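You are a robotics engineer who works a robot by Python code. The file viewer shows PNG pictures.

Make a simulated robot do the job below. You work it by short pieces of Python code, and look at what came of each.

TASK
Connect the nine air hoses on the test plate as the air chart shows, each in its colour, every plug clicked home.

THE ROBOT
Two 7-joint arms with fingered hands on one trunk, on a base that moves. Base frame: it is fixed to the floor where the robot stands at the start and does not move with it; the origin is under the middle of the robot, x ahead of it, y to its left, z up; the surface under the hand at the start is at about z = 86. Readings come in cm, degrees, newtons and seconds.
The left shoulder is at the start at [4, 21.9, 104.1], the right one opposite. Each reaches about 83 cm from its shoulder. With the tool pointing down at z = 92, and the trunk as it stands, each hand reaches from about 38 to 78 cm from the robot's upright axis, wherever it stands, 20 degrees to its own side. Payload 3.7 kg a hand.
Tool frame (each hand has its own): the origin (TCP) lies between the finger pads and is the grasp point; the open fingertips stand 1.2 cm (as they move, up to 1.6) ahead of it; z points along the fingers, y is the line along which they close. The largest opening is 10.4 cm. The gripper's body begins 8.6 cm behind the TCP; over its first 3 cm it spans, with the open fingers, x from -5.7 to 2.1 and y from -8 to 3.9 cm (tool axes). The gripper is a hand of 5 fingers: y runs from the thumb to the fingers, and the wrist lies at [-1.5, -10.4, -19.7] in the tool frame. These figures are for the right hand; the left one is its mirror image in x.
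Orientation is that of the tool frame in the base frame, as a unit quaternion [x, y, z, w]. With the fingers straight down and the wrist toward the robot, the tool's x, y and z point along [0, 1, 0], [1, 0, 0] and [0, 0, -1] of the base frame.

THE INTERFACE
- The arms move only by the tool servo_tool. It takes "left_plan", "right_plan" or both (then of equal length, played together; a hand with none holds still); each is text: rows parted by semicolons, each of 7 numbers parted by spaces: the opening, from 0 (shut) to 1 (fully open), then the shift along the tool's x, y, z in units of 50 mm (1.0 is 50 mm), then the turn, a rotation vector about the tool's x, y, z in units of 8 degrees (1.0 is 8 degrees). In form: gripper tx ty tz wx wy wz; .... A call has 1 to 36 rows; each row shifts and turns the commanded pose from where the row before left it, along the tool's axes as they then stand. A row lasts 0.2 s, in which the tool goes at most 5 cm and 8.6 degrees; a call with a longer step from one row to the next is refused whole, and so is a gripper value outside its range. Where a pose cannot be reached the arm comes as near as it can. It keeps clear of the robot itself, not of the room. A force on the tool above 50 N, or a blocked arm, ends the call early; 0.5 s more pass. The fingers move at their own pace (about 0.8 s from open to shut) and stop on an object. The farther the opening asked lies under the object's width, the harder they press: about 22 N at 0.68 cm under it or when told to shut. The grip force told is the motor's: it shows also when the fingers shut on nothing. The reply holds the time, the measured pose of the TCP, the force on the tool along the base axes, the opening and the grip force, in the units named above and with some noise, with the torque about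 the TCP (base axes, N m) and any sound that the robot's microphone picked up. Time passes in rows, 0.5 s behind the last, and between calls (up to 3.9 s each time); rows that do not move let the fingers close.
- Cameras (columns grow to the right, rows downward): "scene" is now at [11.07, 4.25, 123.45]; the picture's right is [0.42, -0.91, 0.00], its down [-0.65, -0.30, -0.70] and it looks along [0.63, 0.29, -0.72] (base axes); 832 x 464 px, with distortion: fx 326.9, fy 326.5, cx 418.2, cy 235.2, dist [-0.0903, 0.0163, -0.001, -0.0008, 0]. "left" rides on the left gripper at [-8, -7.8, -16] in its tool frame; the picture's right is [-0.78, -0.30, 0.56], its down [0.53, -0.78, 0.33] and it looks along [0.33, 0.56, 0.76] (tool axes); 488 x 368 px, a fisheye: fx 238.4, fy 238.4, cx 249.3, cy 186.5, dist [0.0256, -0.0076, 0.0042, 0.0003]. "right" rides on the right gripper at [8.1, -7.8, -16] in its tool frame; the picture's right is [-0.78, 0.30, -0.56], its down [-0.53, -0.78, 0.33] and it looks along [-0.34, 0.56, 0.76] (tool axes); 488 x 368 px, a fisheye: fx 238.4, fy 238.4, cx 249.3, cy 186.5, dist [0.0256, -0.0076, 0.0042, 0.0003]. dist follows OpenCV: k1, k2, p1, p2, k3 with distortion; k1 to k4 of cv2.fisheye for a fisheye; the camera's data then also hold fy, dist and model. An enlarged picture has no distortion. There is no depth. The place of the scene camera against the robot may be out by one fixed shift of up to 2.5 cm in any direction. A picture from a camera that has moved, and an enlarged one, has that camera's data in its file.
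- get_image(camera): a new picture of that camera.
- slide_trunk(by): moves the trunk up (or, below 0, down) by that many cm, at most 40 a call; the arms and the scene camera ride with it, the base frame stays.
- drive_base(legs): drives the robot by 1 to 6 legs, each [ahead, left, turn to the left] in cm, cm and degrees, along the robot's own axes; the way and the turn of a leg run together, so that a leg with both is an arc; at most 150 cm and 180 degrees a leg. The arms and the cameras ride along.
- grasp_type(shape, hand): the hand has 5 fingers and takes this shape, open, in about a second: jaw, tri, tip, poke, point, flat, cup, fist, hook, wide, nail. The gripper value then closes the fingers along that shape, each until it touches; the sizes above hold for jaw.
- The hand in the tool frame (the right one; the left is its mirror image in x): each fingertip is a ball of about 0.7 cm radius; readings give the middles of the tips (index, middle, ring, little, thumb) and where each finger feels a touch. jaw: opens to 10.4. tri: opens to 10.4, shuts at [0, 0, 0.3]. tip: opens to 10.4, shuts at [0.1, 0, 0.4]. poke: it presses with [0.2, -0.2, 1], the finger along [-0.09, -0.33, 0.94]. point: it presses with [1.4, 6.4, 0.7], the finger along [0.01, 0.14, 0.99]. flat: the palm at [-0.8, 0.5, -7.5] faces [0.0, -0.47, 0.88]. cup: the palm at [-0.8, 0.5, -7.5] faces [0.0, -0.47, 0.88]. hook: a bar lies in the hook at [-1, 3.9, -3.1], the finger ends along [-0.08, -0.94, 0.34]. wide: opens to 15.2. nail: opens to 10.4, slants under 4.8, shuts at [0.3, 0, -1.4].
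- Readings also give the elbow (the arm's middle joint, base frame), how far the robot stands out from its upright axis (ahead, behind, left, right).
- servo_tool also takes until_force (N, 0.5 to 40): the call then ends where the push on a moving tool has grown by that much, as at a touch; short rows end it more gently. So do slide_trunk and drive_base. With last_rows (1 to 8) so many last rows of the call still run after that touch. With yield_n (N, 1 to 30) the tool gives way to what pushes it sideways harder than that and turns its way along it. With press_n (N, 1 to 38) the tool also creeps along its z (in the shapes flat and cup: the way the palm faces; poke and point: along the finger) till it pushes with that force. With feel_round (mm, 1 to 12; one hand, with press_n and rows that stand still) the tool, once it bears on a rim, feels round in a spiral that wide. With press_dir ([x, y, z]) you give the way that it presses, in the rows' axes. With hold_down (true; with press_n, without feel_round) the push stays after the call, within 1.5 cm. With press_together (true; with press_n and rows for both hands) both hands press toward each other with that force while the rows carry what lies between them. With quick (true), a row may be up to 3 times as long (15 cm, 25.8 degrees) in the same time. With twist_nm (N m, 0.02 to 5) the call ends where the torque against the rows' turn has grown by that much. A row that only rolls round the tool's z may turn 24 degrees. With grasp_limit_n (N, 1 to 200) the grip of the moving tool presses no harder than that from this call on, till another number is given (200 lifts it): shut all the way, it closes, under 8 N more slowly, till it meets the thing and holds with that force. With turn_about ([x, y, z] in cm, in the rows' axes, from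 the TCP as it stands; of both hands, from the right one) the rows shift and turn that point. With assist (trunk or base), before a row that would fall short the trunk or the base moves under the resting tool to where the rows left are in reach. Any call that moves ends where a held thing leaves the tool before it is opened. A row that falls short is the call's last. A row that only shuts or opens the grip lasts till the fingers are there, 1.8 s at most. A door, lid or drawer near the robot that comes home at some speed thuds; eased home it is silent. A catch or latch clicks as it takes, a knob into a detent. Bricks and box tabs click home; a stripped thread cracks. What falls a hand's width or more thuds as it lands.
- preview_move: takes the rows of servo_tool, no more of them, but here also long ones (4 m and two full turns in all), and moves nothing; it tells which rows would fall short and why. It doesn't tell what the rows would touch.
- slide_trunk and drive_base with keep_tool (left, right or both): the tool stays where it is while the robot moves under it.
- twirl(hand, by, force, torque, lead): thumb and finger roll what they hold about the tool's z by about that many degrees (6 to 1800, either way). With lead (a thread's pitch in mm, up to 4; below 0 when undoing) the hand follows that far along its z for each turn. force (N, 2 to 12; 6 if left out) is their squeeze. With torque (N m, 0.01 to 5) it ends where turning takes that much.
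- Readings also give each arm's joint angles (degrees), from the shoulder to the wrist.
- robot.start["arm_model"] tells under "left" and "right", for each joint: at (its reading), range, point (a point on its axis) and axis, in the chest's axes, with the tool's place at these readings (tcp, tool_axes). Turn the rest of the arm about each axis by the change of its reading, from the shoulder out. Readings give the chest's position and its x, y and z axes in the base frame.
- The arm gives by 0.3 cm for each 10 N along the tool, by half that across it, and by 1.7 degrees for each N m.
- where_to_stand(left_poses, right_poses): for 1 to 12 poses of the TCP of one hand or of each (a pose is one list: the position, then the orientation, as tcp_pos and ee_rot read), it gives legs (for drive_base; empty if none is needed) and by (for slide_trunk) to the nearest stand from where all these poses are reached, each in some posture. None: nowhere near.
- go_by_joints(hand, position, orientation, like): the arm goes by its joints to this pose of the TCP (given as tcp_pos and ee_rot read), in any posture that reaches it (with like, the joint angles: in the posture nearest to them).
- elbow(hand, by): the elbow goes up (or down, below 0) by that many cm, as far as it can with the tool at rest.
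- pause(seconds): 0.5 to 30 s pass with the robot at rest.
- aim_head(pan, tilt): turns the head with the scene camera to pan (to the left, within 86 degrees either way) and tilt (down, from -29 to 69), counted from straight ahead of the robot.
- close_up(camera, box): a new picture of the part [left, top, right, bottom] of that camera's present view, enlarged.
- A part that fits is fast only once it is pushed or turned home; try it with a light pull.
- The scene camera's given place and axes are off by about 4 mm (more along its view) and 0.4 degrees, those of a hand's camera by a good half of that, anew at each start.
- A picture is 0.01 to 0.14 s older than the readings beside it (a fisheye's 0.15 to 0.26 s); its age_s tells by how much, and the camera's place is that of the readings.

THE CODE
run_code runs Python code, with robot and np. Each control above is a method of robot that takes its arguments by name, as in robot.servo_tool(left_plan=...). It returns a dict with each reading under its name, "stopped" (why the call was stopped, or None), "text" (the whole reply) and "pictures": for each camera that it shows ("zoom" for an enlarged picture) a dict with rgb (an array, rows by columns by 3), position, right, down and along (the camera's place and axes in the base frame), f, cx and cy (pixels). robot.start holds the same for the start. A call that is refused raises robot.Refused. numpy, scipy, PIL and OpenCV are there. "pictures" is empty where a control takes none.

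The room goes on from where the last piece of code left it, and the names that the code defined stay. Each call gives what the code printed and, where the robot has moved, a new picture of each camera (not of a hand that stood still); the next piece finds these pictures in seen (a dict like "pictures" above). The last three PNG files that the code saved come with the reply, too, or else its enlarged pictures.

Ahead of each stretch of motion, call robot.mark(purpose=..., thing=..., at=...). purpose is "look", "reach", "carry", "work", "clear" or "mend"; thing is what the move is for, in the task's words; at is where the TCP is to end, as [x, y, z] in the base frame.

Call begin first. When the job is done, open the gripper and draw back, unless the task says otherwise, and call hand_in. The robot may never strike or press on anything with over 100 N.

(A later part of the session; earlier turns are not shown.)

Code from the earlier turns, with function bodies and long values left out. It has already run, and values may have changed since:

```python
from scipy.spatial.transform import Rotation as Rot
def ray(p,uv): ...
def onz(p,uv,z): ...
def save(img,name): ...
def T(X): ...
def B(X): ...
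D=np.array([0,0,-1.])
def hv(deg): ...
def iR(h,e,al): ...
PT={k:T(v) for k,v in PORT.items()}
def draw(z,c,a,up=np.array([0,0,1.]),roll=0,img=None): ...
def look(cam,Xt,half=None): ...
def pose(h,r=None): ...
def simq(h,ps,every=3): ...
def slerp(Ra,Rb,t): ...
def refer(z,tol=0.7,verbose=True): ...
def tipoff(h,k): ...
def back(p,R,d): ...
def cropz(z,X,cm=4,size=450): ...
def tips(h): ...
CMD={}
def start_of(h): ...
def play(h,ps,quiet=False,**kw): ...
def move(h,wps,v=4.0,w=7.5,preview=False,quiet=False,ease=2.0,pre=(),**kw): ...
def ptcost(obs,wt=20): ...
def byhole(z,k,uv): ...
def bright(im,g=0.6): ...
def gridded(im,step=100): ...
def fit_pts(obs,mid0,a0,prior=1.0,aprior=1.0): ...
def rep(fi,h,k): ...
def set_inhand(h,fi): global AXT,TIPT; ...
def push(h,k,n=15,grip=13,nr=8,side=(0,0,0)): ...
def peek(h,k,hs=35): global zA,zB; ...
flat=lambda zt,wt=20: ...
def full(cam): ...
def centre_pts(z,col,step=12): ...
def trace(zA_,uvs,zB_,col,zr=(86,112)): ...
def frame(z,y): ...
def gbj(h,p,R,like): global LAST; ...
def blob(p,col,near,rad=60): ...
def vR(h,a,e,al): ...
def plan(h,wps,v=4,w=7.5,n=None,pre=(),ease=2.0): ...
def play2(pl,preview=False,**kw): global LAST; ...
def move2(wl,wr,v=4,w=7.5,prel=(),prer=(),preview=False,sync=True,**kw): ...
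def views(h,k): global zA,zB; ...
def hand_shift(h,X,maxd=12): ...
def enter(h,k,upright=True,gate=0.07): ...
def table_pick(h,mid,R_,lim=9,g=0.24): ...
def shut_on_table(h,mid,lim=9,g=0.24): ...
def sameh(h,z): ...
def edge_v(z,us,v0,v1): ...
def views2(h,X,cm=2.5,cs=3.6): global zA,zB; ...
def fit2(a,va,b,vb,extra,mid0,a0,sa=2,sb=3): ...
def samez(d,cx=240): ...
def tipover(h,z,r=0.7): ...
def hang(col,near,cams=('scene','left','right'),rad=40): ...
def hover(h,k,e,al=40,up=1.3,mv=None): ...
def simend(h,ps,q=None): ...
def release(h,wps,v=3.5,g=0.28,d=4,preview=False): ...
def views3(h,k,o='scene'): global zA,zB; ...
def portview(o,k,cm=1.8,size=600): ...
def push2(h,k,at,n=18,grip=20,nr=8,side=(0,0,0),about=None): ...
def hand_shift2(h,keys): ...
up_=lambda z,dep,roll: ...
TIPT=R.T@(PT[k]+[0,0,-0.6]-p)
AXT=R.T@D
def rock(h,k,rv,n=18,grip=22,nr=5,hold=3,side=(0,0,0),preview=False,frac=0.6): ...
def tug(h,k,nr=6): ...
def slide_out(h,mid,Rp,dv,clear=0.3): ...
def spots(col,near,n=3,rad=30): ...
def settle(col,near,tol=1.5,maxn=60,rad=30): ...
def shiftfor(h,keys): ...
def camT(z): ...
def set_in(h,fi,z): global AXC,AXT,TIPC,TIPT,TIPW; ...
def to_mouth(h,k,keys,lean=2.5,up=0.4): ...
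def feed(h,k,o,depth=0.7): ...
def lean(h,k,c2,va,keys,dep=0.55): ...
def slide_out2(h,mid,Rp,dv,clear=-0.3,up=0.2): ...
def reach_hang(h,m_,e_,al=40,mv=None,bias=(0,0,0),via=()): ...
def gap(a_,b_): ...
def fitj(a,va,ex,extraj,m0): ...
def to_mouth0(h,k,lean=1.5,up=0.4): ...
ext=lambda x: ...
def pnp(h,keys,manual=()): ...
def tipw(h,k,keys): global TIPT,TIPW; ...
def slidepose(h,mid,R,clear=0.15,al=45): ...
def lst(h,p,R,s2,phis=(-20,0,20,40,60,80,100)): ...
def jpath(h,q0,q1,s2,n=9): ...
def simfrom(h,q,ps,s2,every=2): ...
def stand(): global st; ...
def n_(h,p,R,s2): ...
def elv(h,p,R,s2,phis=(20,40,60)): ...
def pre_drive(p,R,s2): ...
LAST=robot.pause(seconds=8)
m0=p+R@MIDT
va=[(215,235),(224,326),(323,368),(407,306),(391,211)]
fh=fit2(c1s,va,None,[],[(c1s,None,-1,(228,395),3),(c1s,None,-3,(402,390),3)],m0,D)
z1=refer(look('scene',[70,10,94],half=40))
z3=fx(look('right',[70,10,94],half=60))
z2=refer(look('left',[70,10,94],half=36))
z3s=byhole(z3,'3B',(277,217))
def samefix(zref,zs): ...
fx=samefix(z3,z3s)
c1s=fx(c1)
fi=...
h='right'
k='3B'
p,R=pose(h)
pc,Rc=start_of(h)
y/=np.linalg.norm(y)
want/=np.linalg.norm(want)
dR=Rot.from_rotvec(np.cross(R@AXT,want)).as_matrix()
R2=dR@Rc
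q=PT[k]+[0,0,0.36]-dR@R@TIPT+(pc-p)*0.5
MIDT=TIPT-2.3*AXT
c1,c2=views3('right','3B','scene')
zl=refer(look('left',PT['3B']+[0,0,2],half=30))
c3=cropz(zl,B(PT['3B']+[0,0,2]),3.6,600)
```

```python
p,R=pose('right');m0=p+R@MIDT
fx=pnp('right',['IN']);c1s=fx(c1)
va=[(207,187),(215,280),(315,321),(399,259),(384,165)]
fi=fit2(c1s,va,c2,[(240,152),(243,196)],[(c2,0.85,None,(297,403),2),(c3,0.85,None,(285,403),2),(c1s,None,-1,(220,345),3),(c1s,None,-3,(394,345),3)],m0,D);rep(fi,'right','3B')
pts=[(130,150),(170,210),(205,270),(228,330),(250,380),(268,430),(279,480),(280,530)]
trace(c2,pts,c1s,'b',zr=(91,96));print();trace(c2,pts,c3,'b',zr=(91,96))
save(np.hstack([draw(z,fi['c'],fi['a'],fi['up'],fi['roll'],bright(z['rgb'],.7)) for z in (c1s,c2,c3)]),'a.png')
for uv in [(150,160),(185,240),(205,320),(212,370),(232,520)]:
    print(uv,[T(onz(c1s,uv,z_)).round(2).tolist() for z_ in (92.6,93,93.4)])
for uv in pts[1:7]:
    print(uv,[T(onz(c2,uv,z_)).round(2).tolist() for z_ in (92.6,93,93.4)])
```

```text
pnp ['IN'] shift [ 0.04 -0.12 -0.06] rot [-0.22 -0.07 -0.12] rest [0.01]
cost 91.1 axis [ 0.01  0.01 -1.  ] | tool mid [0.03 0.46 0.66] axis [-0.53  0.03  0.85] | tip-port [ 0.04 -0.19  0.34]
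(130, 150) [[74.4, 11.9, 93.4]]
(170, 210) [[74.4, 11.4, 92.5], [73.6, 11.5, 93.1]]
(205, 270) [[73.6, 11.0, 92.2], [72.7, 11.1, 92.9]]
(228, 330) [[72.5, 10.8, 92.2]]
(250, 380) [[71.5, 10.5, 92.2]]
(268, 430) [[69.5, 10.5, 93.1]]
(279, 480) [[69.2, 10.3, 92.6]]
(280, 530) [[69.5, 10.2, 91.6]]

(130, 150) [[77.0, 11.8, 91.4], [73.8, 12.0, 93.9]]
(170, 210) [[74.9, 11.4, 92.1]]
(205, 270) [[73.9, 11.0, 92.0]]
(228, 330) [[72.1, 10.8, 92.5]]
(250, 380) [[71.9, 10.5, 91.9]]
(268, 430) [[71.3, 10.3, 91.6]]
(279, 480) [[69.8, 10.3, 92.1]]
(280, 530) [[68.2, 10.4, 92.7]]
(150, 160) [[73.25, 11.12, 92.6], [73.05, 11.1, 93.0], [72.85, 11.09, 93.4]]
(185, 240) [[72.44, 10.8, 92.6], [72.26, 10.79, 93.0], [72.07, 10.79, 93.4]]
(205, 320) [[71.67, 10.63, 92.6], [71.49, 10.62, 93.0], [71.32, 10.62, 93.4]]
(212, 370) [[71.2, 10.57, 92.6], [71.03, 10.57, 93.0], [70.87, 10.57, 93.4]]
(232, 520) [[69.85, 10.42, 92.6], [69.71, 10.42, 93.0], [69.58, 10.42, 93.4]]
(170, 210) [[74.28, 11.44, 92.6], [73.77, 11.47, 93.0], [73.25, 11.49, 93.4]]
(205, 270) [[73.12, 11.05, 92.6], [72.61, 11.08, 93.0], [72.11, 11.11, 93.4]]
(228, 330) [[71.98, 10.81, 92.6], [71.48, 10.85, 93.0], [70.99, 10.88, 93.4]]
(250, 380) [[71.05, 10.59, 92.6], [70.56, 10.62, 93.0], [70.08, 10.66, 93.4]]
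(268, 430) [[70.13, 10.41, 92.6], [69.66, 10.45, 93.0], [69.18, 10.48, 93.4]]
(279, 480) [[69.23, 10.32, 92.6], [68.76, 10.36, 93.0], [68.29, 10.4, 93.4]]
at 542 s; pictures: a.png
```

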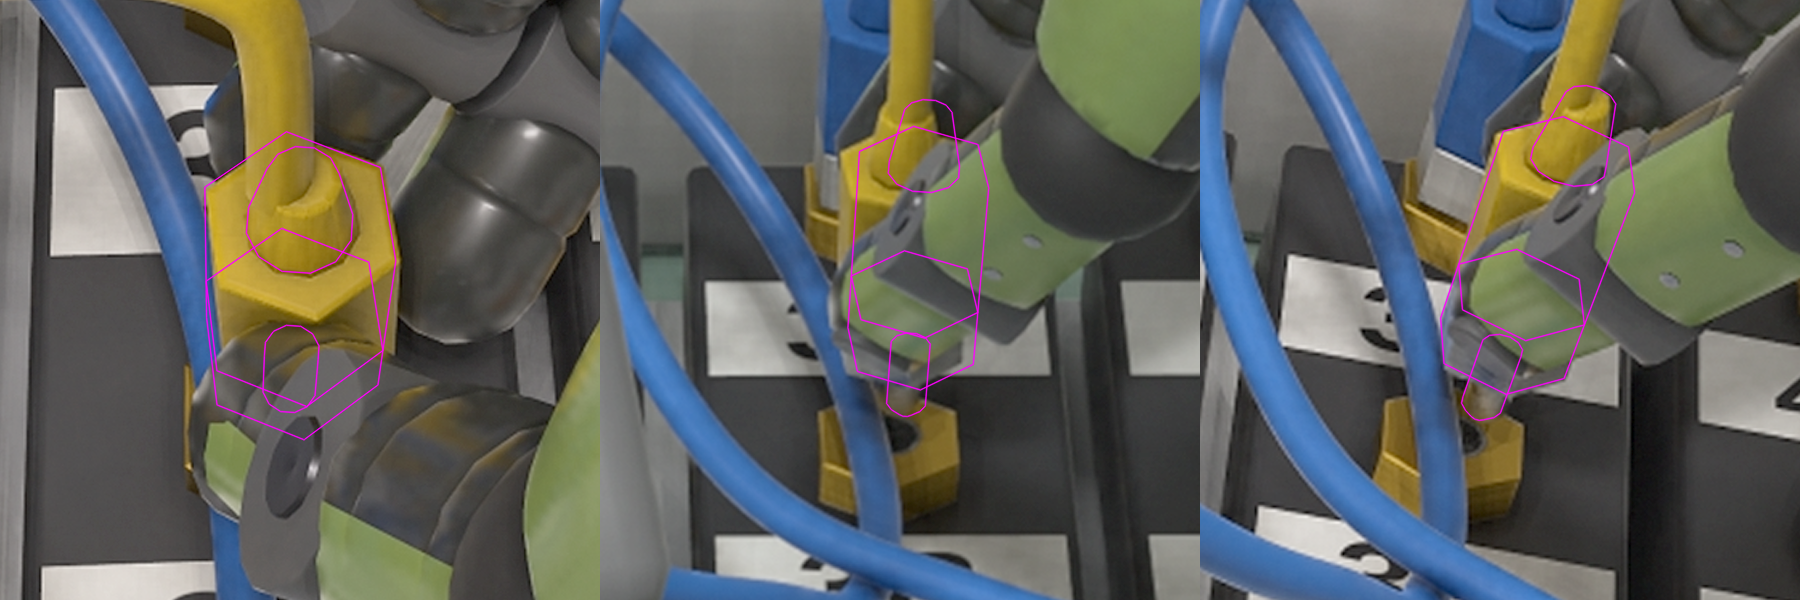

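```python
pc,Rc=start_of('right');q0=pc.copy();robot.mark(purpose='mend',thing='yellow plug over the blue hose at 3B',at=B(pc+[0,0.8,2.3]).round(1).tolist())
move('right',[(pc+[0,-0.3,1.5],Rc,0),(pc+[0,0.2,2.5],Rc,0),(pc+[0,0.85,2.4],Rc,0)],v=0.8,ease=1);print(tipoff('right','3B'))
z1=refer(look('scene',[70,10,94],half=40));z3=look('right',[70,10,94],half=60);z2=refer(look('left',[70,10,94],half=36))
save(np.hstack([gridded(z['rgb'])[:460] for z in (z1,z3,z2)]),'b.png')
```

```text
t=543.6 right p=[70.52 10.51 97.38] F=[ 0.02 -0.82 -0.7 ] tq=[-0.   -0.01 -0.02] w=0.88 gf=13.2 q=[ 67.   8. -63.  68.  38. -59.  77.] el=[ 34. -15. 108.] stop=None
    ['left_touch: [[-0.78, 0.68, 0.25], [0.58, 0.72, 1.03], -, -, [0.06, -0.74, 0.4]]', 'right_touch: [[0.78, 0.89, 0.28], [-0.51, 0.72, 0.73], -, -, [0.3, -0.59, 0.18]]', "right joints allow a turn about the tool's z of: [60.0, -40.0]"]
    err [-0.03  0.12 -0.09] 0.17
[-0.12  0.79  2.83]
refer ['4A', '4B'] shift [-0.02 -0.03 -0.02] rest 0.01
refer ['4A', '4B'] shift [-0.01 -0.06  0.01] rest 0.01
at 544 s; pictures: scene, right, b.png
```

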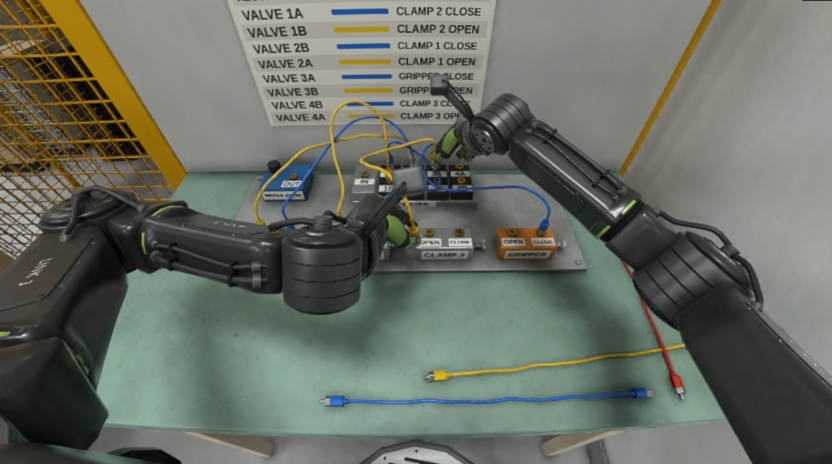

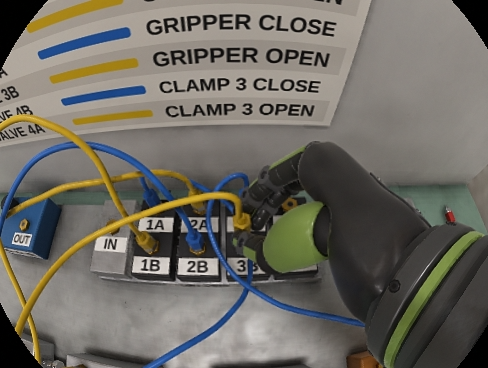

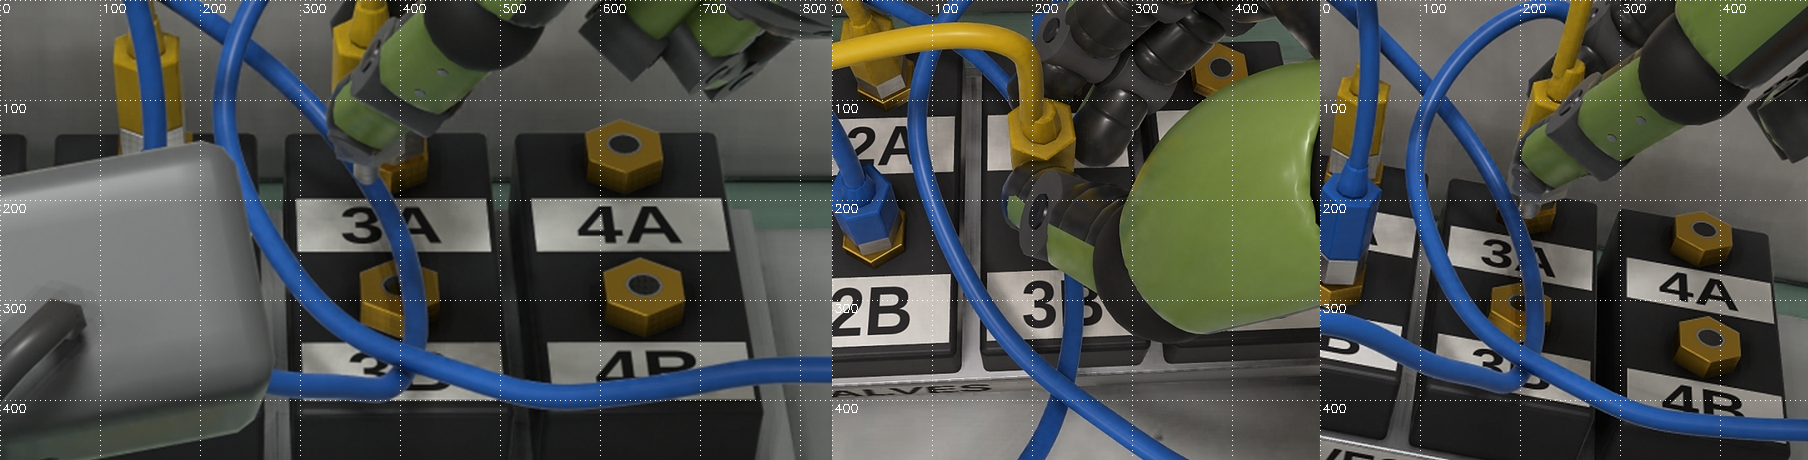

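```python
for uv in [(370,170),(398,220),(415,280),(415,330)]: print([T(onz(z1,uv,z_)).round(2).tolist() for z_ in (92.6,93,93.4)])
pc,Rc=start_of('right');o=tipoff('right','3B');q=pc-o   # tip on the port
robot.mark(purpose='mend',thing='blue hose off port 3B',at=B(q+[0,0,0.8]).round(1).tolist())
W=[[0,1.35,2.2],[0,1.35,0.5],[0,0.6,0.4],[0,-2.6,0.4],[0,-2.2,0.9],[0,0,0.9]]
move('right',[(q+w,Rc,0) for w in W],v=0.8,ease=1,until_force=3);print(tipoff('right','3B'))
z1=refer(look('scene',[70,10,94],half=40));z3=look('right',[70,10,94],half=60);z2=refer(look('left',[70,10,94],half=36))
save(np.hstack([gridded(z['rgb'])[:460] for z in (z1,z3,z2)]),'b.png')
```

```text
[[73.88, 10.63, 92.6], [73.36, 10.67, 93.0], [72.85, 10.7, 93.4]]
[[72.18, 10.1, 92.6], [71.69, 10.14, 93.0], [71.19, 10.18, 93.4]]
[[70.22, 9.83, 92.6], [69.74, 9.88, 93.0], [69.27, 9.92, 93.4]]
[[68.64, 9.91, 92.6], [68.18, 9.95, 93.0], [67.71, 9.99, 93.4]]
t=547.8 right p=[70.71  9.72 95.47] F=[-0.21 -0.47 -0.6 ] tq=[ 0.01  0.03 -0.02] w=0.97 gf=13.0 q=[ 66.   9. -64.  67.  38. -57.  76.] el=[ 33. -15. 108.] stop=None
    ['left_touch: [[-0.72, 0.57, 0.23], [0.66, 0.61, 1.16], -, -, [-0.07, -0.64, 0.41]]', 'right_touch: [[0.72, 0.81, 0.25], [-0.42, 0.69, 0.99], -, -, [0.37, -0.47, 0.3]]', "right joints allow a turn about the tool's z of: [60.0, -40.0]"]
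    err [-0.1   0.12 -0.11] 0.17
[ 0.07 -0.    0.92]
refer ['3B', '4B'] shift [-0.02 -0.02 -0.02] rest 0.01
refer ['4A', '3B', '4B'] shift [-0.01 -0.07  0.01] rest 0.02
at 548 s; pictures: scene, right, b.png
```

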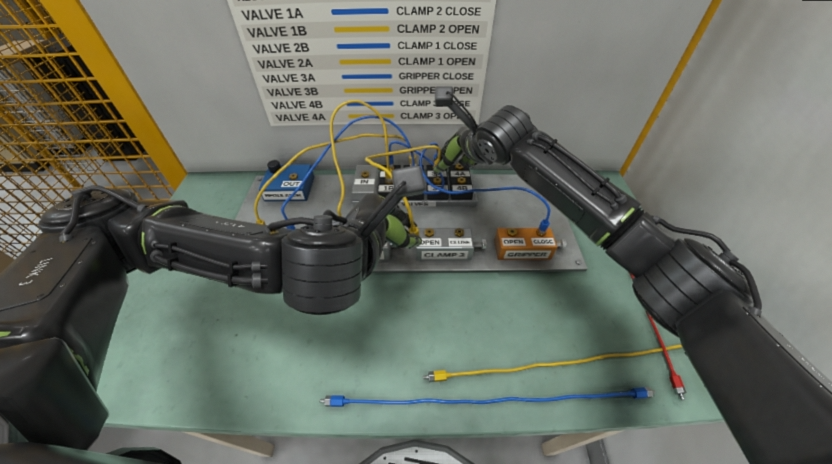

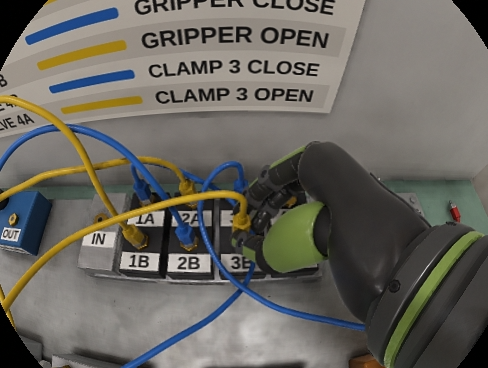

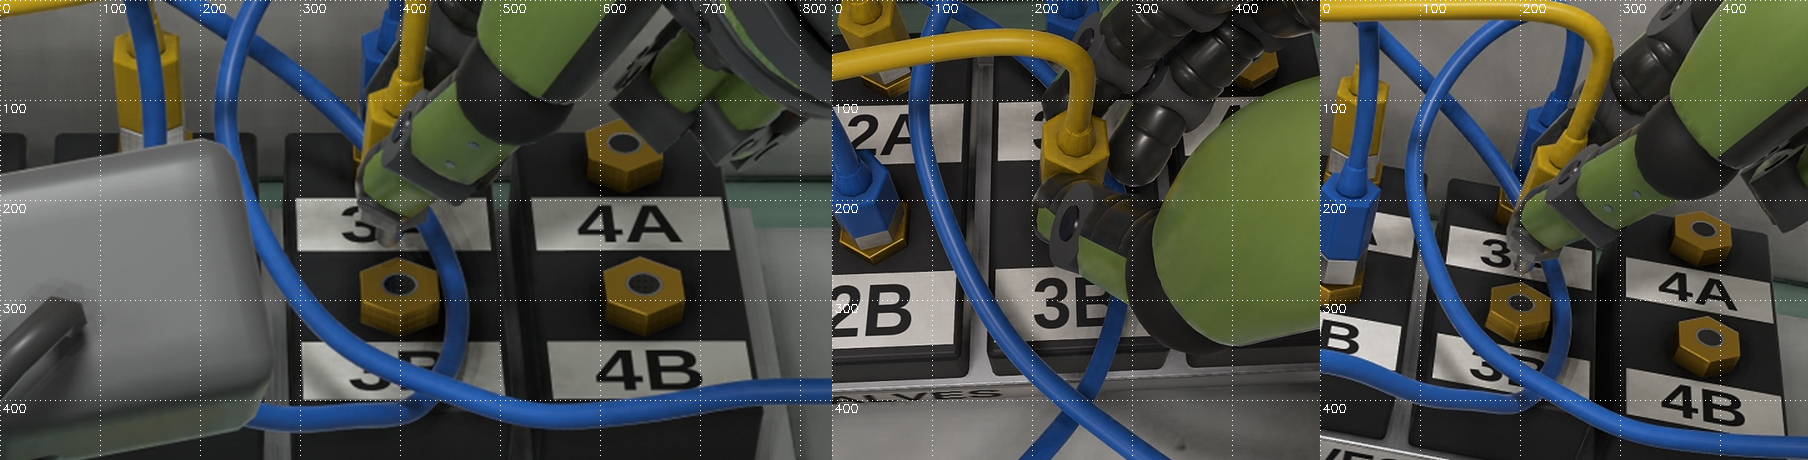

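```python
for uv in [(330,110),(425,215),(445,250),(456,290),(452,350)]: print([T(onz(z1,uv,z_)).round(2).tolist() for z_ in (92.2,92.6,93)])
c1,c2=views3('right','3B','scene')
zl=refer(look('left',PT['3B']+[0,0,2],half=30));c3=cropz(zl,B(PT['3B']+[0,0,2]),3.6,600);save(gridded(bright(c3['rgb'],.7)),'b.png')
```

```text
[[76.46, 11.4, 92.2], [75.93, 11.43, 92.6], [75.4, 11.46, 93.0]]
[[72.8, 9.47, 92.2], [72.31, 9.52, 92.6], [71.81, 9.56, 93.0]]
[[71.64, 9.1, 92.2], [71.15, 9.15, 92.6], [70.66, 9.2, 93.0]]
[[70.34, 8.94, 92.2], [69.86, 8.99, 92.6], [69.38, 9.04, 93.0]]
[[68.44, 9.13, 92.2], [67.98, 9.18, 92.6], [67.52, 9.23, 93.0]]
refer ['3B', '4B'] shift [-0.01 -0.02 -0.01] rest 0.01
refer ['4A', '3B', '4B'] shift [-0.01 -0.08  0.01] rest 0.01
at 548 s; pictures: a.png, b.png
```

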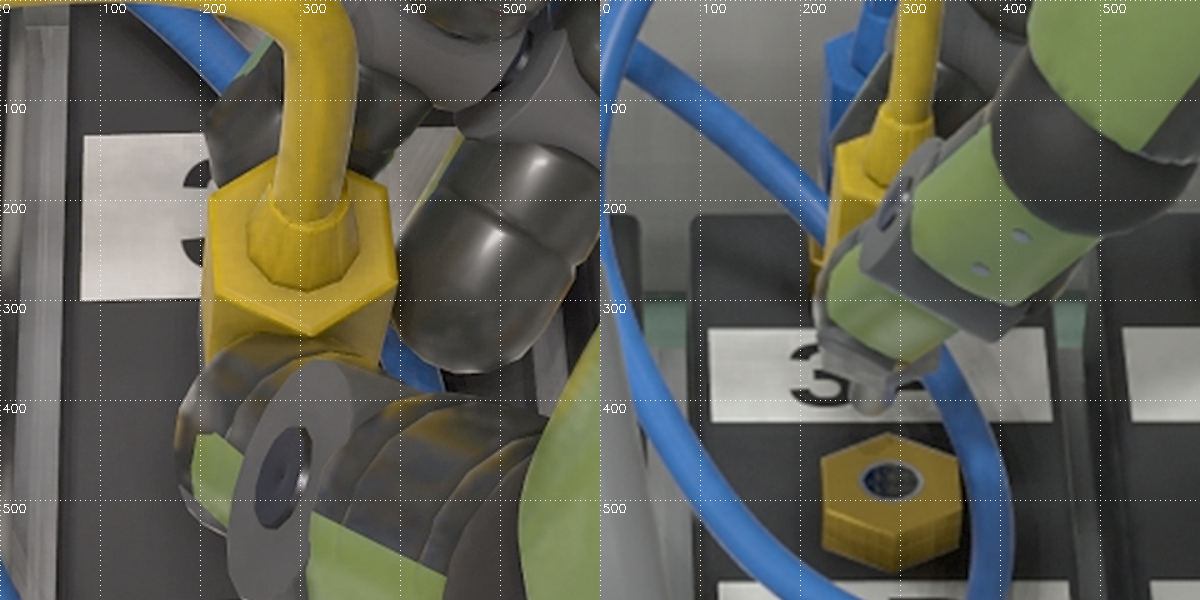

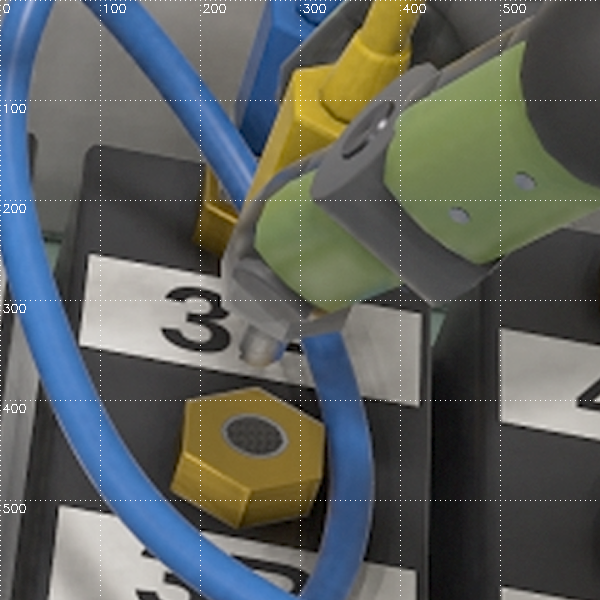

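```python
def bypts(z,XT,uvs):
    a_=np.array([ray(z,u) for u in uvs]);d=B(np.array(XT))-z['position'];L=np.linalg.norm(d,axis=1);b_=d/L[:,None]
    Rm=Rot.from_rotvec(np.cross(a_,b_).mean(0)).as_matrix();print('ref shift',T((b_-a_)*L[:,None]).round(2).tolist());q=dict(z)
    for n in('right','down','along'): q[n]=Rm@z[n]
    return q
LB=[T(onz(c2,uv,91.0)) for uv in [(108,327),(110,422)]];print(LB,[T(onz(c3,uv,91.0)) for uv in [(89,255),(79,346)]])
c1s=bypts(c1,LB,[(84,135),(81,300)])
p,R=pose('right');m0=p+R@MIDT
va=[(209,198),(213,292),(310,335),(397,281),(387,187)]
fi=fit2(c1s,va,c2,[(237,144),(242,190)],[(c2,0.85,None,(271,400),2),(c3,0.85,None,(260,347),2),(c1s,None,-1,(210,355),4),(c1s,None,-3,(380,360),3)],m0,D);rep(fi,'right','3B')
save(np.hstack([draw(z,fi['c'],fi['a'],fi['up'],fi['roll'],bright(z['rgb'],.7)) for z in (c1s,c2,c3)]),'a.png')
```

```text
[array([74.95, 12.18, 91.  ]), array([73.09, 12.2 , 91.  ])] [array([74.89, 12.2 , 91.  ]), array([73.07, 12.18, 91.  ])]
ref shift [[0.13, 0.02, 0.07], [0.11, 0.05, 0.05]]
cost 11.2 axis [ 0.02  0.06 -1.  ] | tool mid [0.29 0.28 0.71] axis [-0.49  0.02  0.87] | tip-port [0.06 0.27 1.06]
at 548 s; pictures: a.png
```

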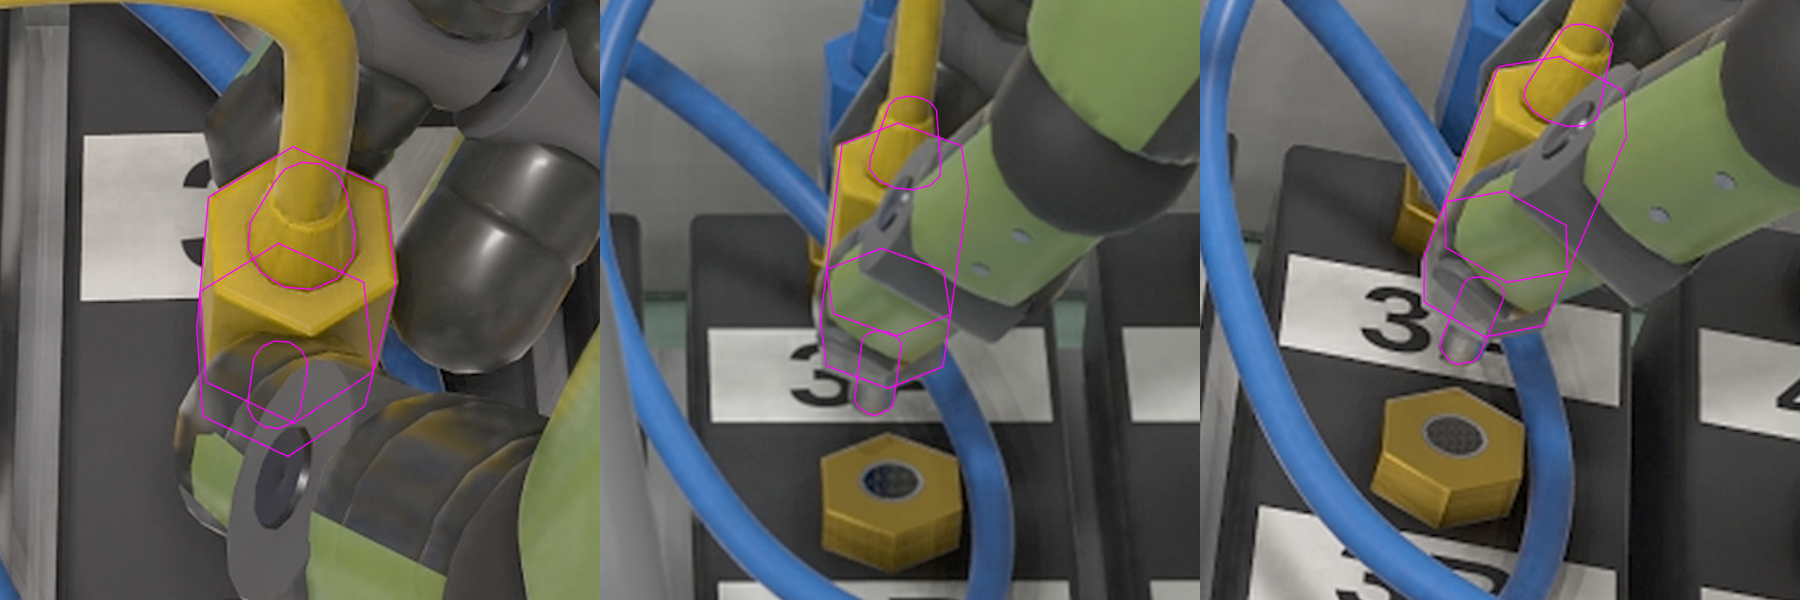

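```python
set_in('right',fi,c1s);to_mouth0('right','3B',lean=1.5,up=0.35)
MIDT=TIPT-2.3*AXT;c1,c2=views3('right','3B','scene')
zl=refer(look('left',PT['3B']+[0,0,2],half=30));c3=cropz(zl,B(PT['3B']+[0,0,2]),3.6,600);save(gridded(bright(c3['rgb'],.7)),'b.png')
```

```text
t=549.0 right p=[70.58  9.73 94.71] F=[ 0.8  -0.07  0.  ] tq=[-0.02  0.01  0.03] w=0.94 gf=13.2 q=[ 66.   8. -65.  67.  35. -59.  76.] el=[ 34. -15. 108.] stop=None
    ['left_touch: [[-0.73, 0.6, 0.25], [0.63, 0.58, 0.93], -, -, [0.04, -0.72, 0.38]]', 'right_touch: [[0.73, 0.82, 0.28], [-0.36, 0.68, 0.87], -, -, [0.35, -0.51, 0.34]]', "right joints allow a turn about the tool's z of: [60.0, -40.0]"]
    err [-0.05  0.03 -0.03] 0.18
[-0.05  0.08  0.27]
refer ['3B', '4B'] shift [-0.02 -0.03 -0.02] rest 0.0
refer ['3B', '4B'] shift [-0.02 -0.08  0.  ] rest 0.01
at 549 s; pictures: scene, right, a.png, b.png
```

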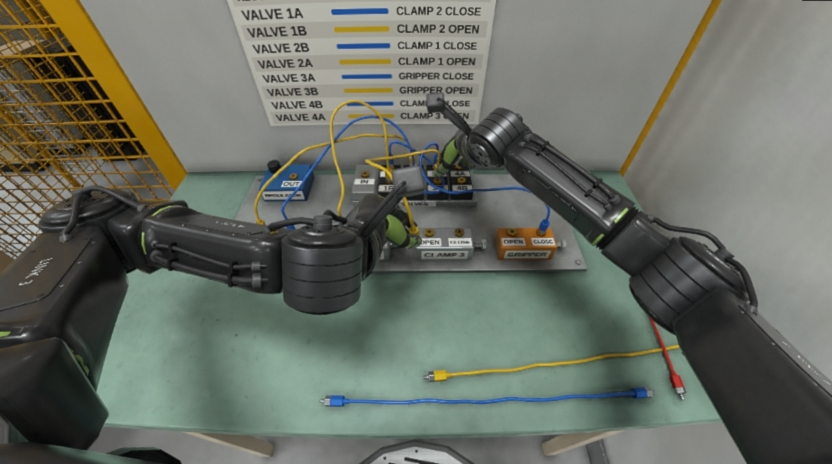

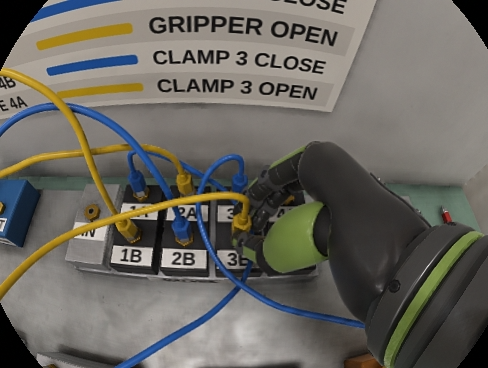

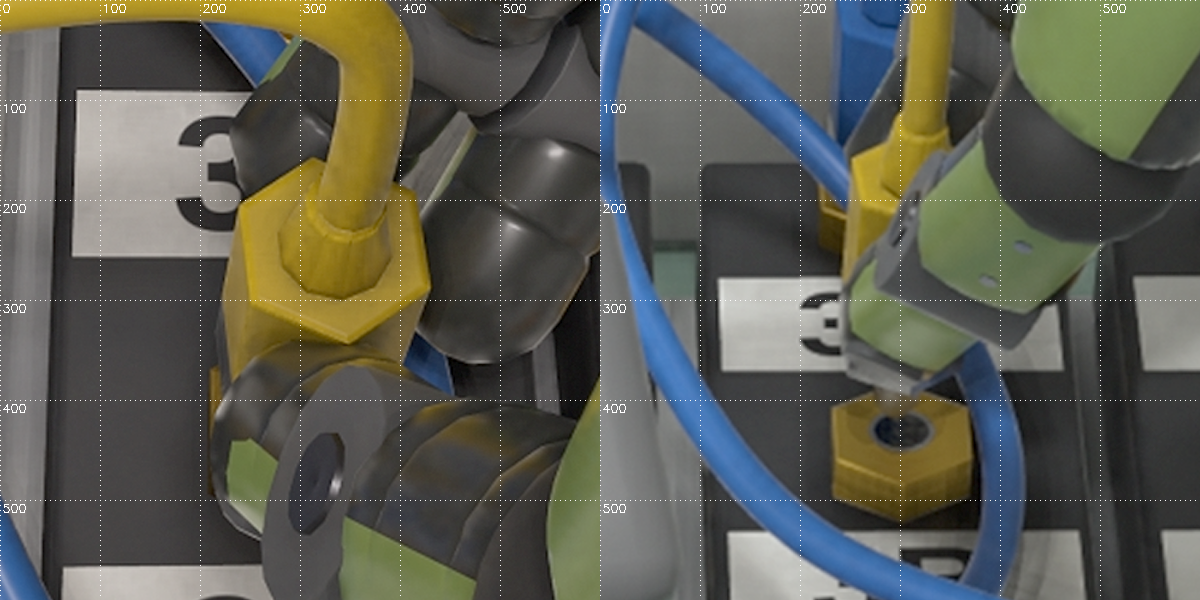

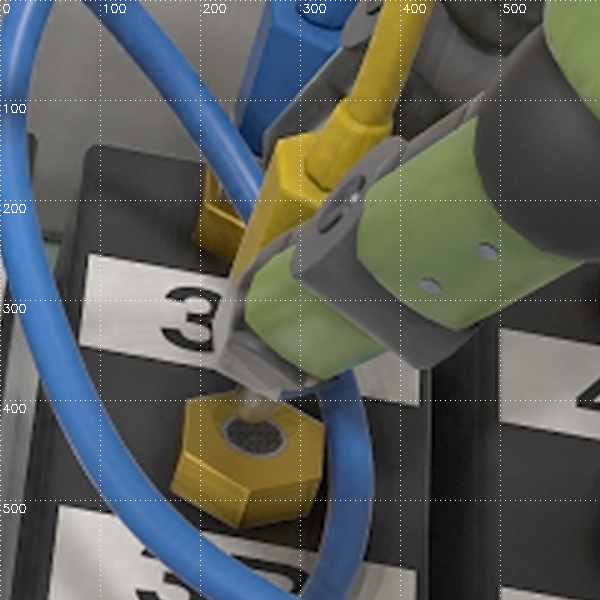

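```python
c1s=bypts(c1,LB,[(77,90),(72,256)])
p,R=pose('right');m0=p+R@MIDT
va=[(240,205),(247,299),(347,343),(431,287),(415,193)]
fi=fit2(c1s,va,c2,[(251,155),(255,203)],[(c2,0.85,None,(290,398),2),(c3,0.85,None,(252,403),2),(c1s,None,-1,(235,365),5),(c1s,None,-3,(407,360),3)],m0,D);rep(fi,'right','3B')
save(np.hstack([draw(z,fi['c'],fi['a'],fi['up'],fi['roll'],bright(z['rgb'],.7)) for z in (c1s,c2,c3)]),'a.png')
set_in('right',fi,c1s)
def feed2(h,k,lean=1.5,depth=0.7):
    p,R=pose(h);pc,Rc=start_of(h);y=R[:,1]*[1,1,0];y/=np.linalg.norm(y)
    want=D+np.tan(np.radians(lean))*y;want/=np.linalg.norm(want)
    dR=Rot.from_rotvec(np.cross(R@AXT,want)).as_matrix();R2=dR@Rc;q=PT[k]-dR@R@TIPT+(pc-p)
    move(h,[(q+[0,0,0.2],R2,0),(q+[0,0,-depth],R2,0)],v=0.3,w=2,until_force=4,ease=0.5);print('tip-port',tipoff(h,k))
o=tipoff('right','3B')
if np.linalg.norm(o[:2])<0.35 and fi['cost']<40:
    feed2('right','3B')
    if tipoff('right','3B')[2]<-0.1:
        sn=push('right','3B',n=14);print('snap',sn)
```

```text
ref shift [[0.12, 0.07, 0.07], [0.1, 0.09, 0.05]]
cost 12.8 axis [ 0.04  0.04 -1.  ] | tool mid [0.28 0.29 0.62] axis [-0.44  0.02  0.9 ] | tip-port [-0.01  0.14  0.34]
t=550.8 right p=[70.82  9.57 94.09] F=[-0.75 -0.14 -0.9 ] tq=[-0.03  0.05 -0.01] w=0.94 gf=12.9 q=[ 68.   7. -67.  65.  36. -59.  76.] el=[ 34. -14. 109.] stop=stopped in row 5 (right hand): the force on the tool changed by as much as was asked; the commanded pose now lies on the row's line, as far along as the tool got
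    ['left_touch: [[-0.67, 0.74, 0.26], [0.6, 0.63, 0.99], -, -, [-0.02, -0.65, 0.42]]', 'right_touch: [[0.67, 0.73, 0.33], [-0.38, 0.58, 0.92], -, -, [0.29, -0.54, 0.29]]', "right joints allow a turn about the tool's z of: [50.0, -40.0]", "stopped in row 5 (right hand): the force on the tool changed by as much as was asked; the commanded pose now lies on the row's line, as far along as the tool got"]
    err [-0.23  0.17 -0.41] 0.17
tip-port [ 0.18 -0.13 -0.31]
t=552.9 right p=[70.58  9.65 93.32] F=[-0.4  -0.42  8.4 ] tq=[ 0.07 -0.02  0.01] w=1.0 gf=12.8 q=[ 66.   7. -67.  64.  35. -58.  76.] el=[ 34. -15. 108.] stop=None
    ['left_mean force: [-0.15, -0.02, -0.56]', 'left_touch: [[-0.64, 0.66, 0.28], [0.64, 0.65, 0.98], -, -, [0.13, -0.71, 0.43]]', 'right_mean force: [-0.26, -0.5, 9.22]', 'right_touch: [[0.83, 0.92, 0.32], [-0.39, 0.68, 0.94], -, -, [0.28, -0.48, 0.25]]', "right joints allow a turn about the tool's z of: [50.0, -40.0]", 'heard: snap']
    err [ 0.24 -0.07  0.77] 0.59
tip-port [-0.04 -0.04 -1.07] [[0.82, 1.22, 0.39], [-0.79, 1.03, 0.36], [-2.52, -0.39, -6.61], [-3.65, -0.5, -7.1], [0.08, -1.0, 0.17]]
snap True
at 553 s; pictures: scene, right, a.png
```

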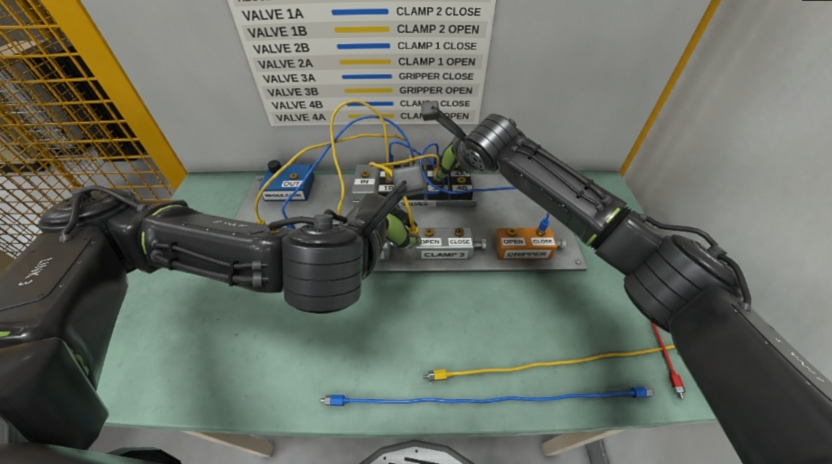

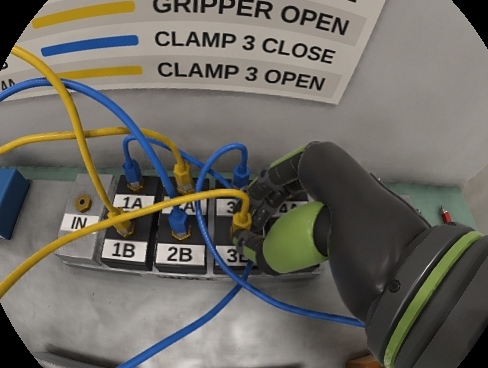

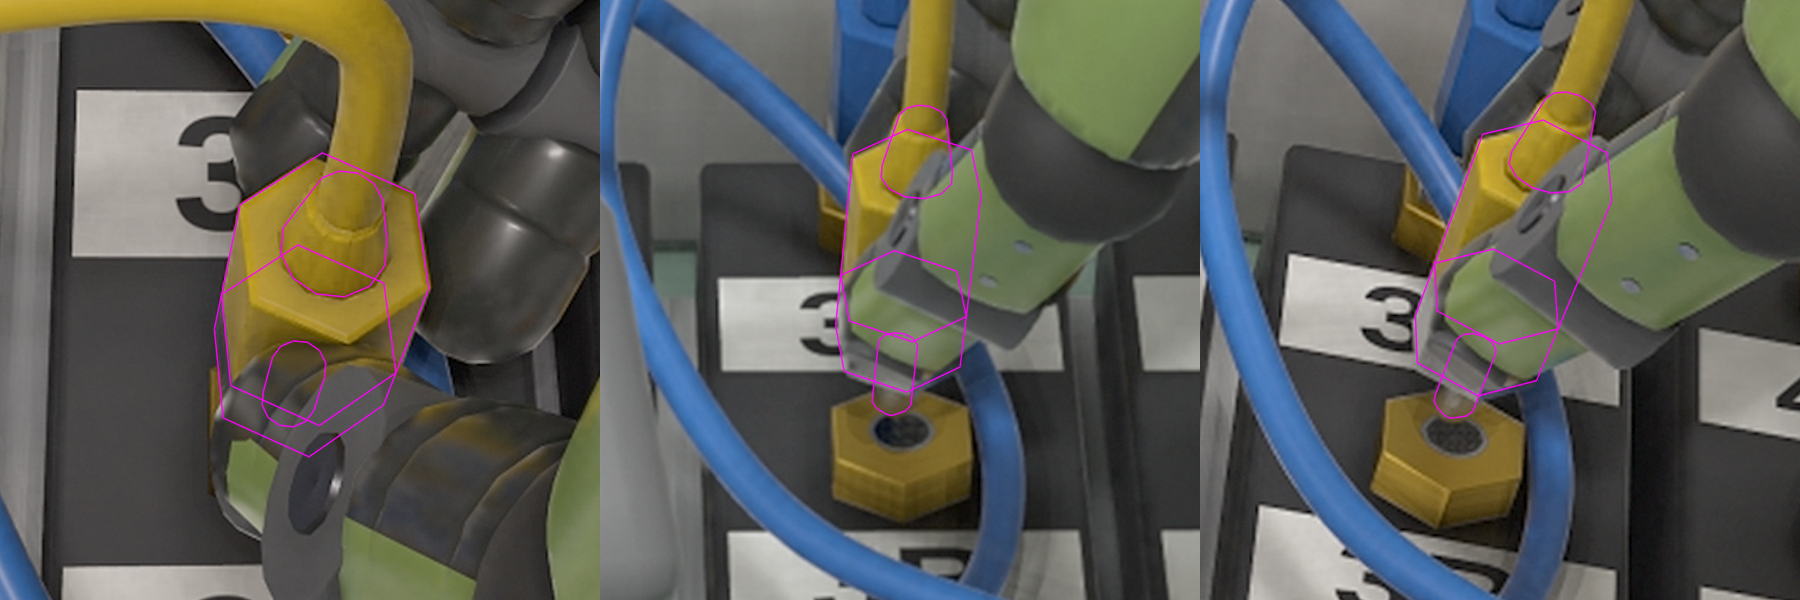

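```python
Fz=tug('right','3B',5);print('pull',Fz)
CMD.pop('right',None);p,R=pose('right');Rw=iR('right',hv(70),36)
wr=[(back(p,R,4.5),R,0.26),(np.array([68,1,103.5]),slerp(R,Rw,0.5),0.28),(np.array([64,-10,105]),Rw,0.3),(np.array([62,-20,101]),Rw,0.3)]
b_=plan('right',wr,3.5,pre=(0.26,0.26))
pl,Rl=hover('left','GO',-58,33,up=1.3,mv=np.array([-0.2,0,0.7]));pl0,Rl0=start_of('left')
wl_=[(np.array([51,5,99.5]),slerp(Rl0,Rl,0.6),0),(pl+[-2.2,1.5,1.2],Rl,0),(pl,Rl,0)]
a_=plan('left',wl_,3.0,n=len(b_),ease=4);a_=[(pl0,Rl0,0)]*4+a_;b_+=[b_[-1]]*4
print(gap(a_,b_));simq('right',b_);simq('left',a_);play2({'left':a_,'right':b_},True)
```

```text
t=554.2 right p=[70.68  9.69 93.68] F=[ 0.72  0.46 -6.  ] tq=[-0.02  0.02  0.  ] w=0.74 gf=12.9 q=[ 67.   7. -67.  65.  35. -59.  76.] el=[ 34. -14. 108.] stop=None
    ['left_mean force: [-0.11, -0.06, -0.35]', 'left_touch: [[-0.77, 0.55, 0.31], [0.61, 0.61, 1.11], -, -, [0.03, -0.69, 0.37]]', 'right_mean force: [-0.59, 0.14, -1.55]', 'right_touch: [[0.72, 0.78, 0.36], [-0.36, 0.58, 0.93], -, -, [0.21, -0.45, 0.29]]', "right joints allow a turn about the tool's z of: [50.0, -40.0]"]
    err [-0.09 -0.04 -0.36] 0.64
tip-port [ 0.03 -0.02 -0.72]
pull -6.0
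[18, 18, 18, 20, 22, 22, 22, 22, 21, 21, 21, 21, 21, 20, 19, 17, 17, 16, 16]
0 True [ 67.   7. -67.  65.  35. -59.  76.] [ 34. -14. 108.]
3 True [ 69.   9. -66.  69.  37. -63.  76.] [ 34. -16. 109.]
6 True [ 70.  22. -59.  82.  47. -66.  72.] [ 32. -23. 111.]
9 True [ 66.  38. -53.  91.  57. -63.  66.] [ 26. -29. 111.]
12 True [ 60.  49. -49.  89.  68. -56.  52.] [ 21. -33. 110.]
15 True [ 58.  51. -48.  86.  72. -54.  47.] [ 20. -34. 110.]
18 True [ 58.  51. -48.  86.  72. -54.  47.] [ 20. -34. 110.]
0 True [ 67.  42. -82. 141.  20. -99. 141.] [ 40.  51. 111.]
3 True [ 67.  42. -82. 141.  20. -99. 141.] [ 40.  51. 111.]
6 True [  68.   36.  -82.  138.   21. -102.  141.] [ 41.  48. 110.]
9 True [  70.   24.  -83.  127.   23. -105.  141.] [ 43.  42. 110.]
12 True [  71.   14.  -83.  114.   24. -105.  140.] [ 44.  36. 110.]
15 True [  71.    6.  -84.   99.   23. -100.  138.] [ 43.  32. 110.]
18 True [ 71.   5. -85.  94.  23. -96. 136.] [ 43.  31. 110.]
19 rows ['every row is in reach']
at 554 s; pictures: scene
```

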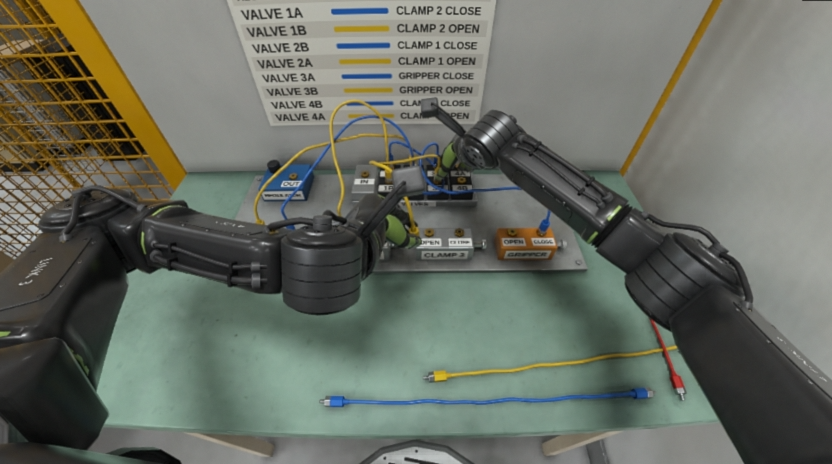

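```python
robot.mark(purpose='carry',thing='yellow hose to gripper open',at=B(pl).round(1).tolist())
play2({'left':a_,'right':b_});print(LAST['left_fingertips'])
MIDT=np.array([-0.2,0.0,0.7]);c1,c2=views3('left','GO','right')
```

```text
t=560.6 left p=[56.   -3.13 95.95] F=[-0.79  0.58 -0.6 ] tq=[ 0.01 -0.    0.01] w=0.76 gf=9.8 q=[ 70.   4. -84.  95.  22. -97. 136.] el=[ 43.  31. 109.] stop=None
    ['left_touch: [[-0.8, 0.59, 0.24], [0.48, 0.56, 1.11], -, -, [0.0, -0.67, 0.39]]', "left joints allow a turn about the tool's z of: [360.0, -70.0]", "right joints allow a turn about the tool's z of: [110.0, -80.0]"]
    err [ 0.03  0.34 -0.21] 0.75
t=560.6 right p=[ 61.97 -19.95 101.04] F=[-0.57 -0.28  0.  ] tq=[ 0.01 -0.    0.  ] w=3.16 gf=0.1 q=[ 58.  50. -47.  86.  71. -54.  47.] el=[ 20. -34. 110.] stop=None
    ['left_touch: [[-0.8, 0.59, 0.24], [0.48, 0.56, 1.11], -, -, [0.0, -0.67, 0.39]]', "left joints allow a turn about the tool's z of: [360.0, -70.0]", "right joints allow a turn about the tool's z of: [110.0, -80.0]"]
    err [ 0.03 -0.05 -0.04] 0.29
[[-0.92, 1.05, 0.39], [0.93, 0.91, 0.43], [2.51, -0.38, -6.57], [3.6, -0.51, -7.11], [0.14, -1.19, 0.32]]
refer ['GO'] shift [ 0.15 -0.17 -0.09] rest 0.0
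at 561 s; pictures: scene, right, left, a.png
```

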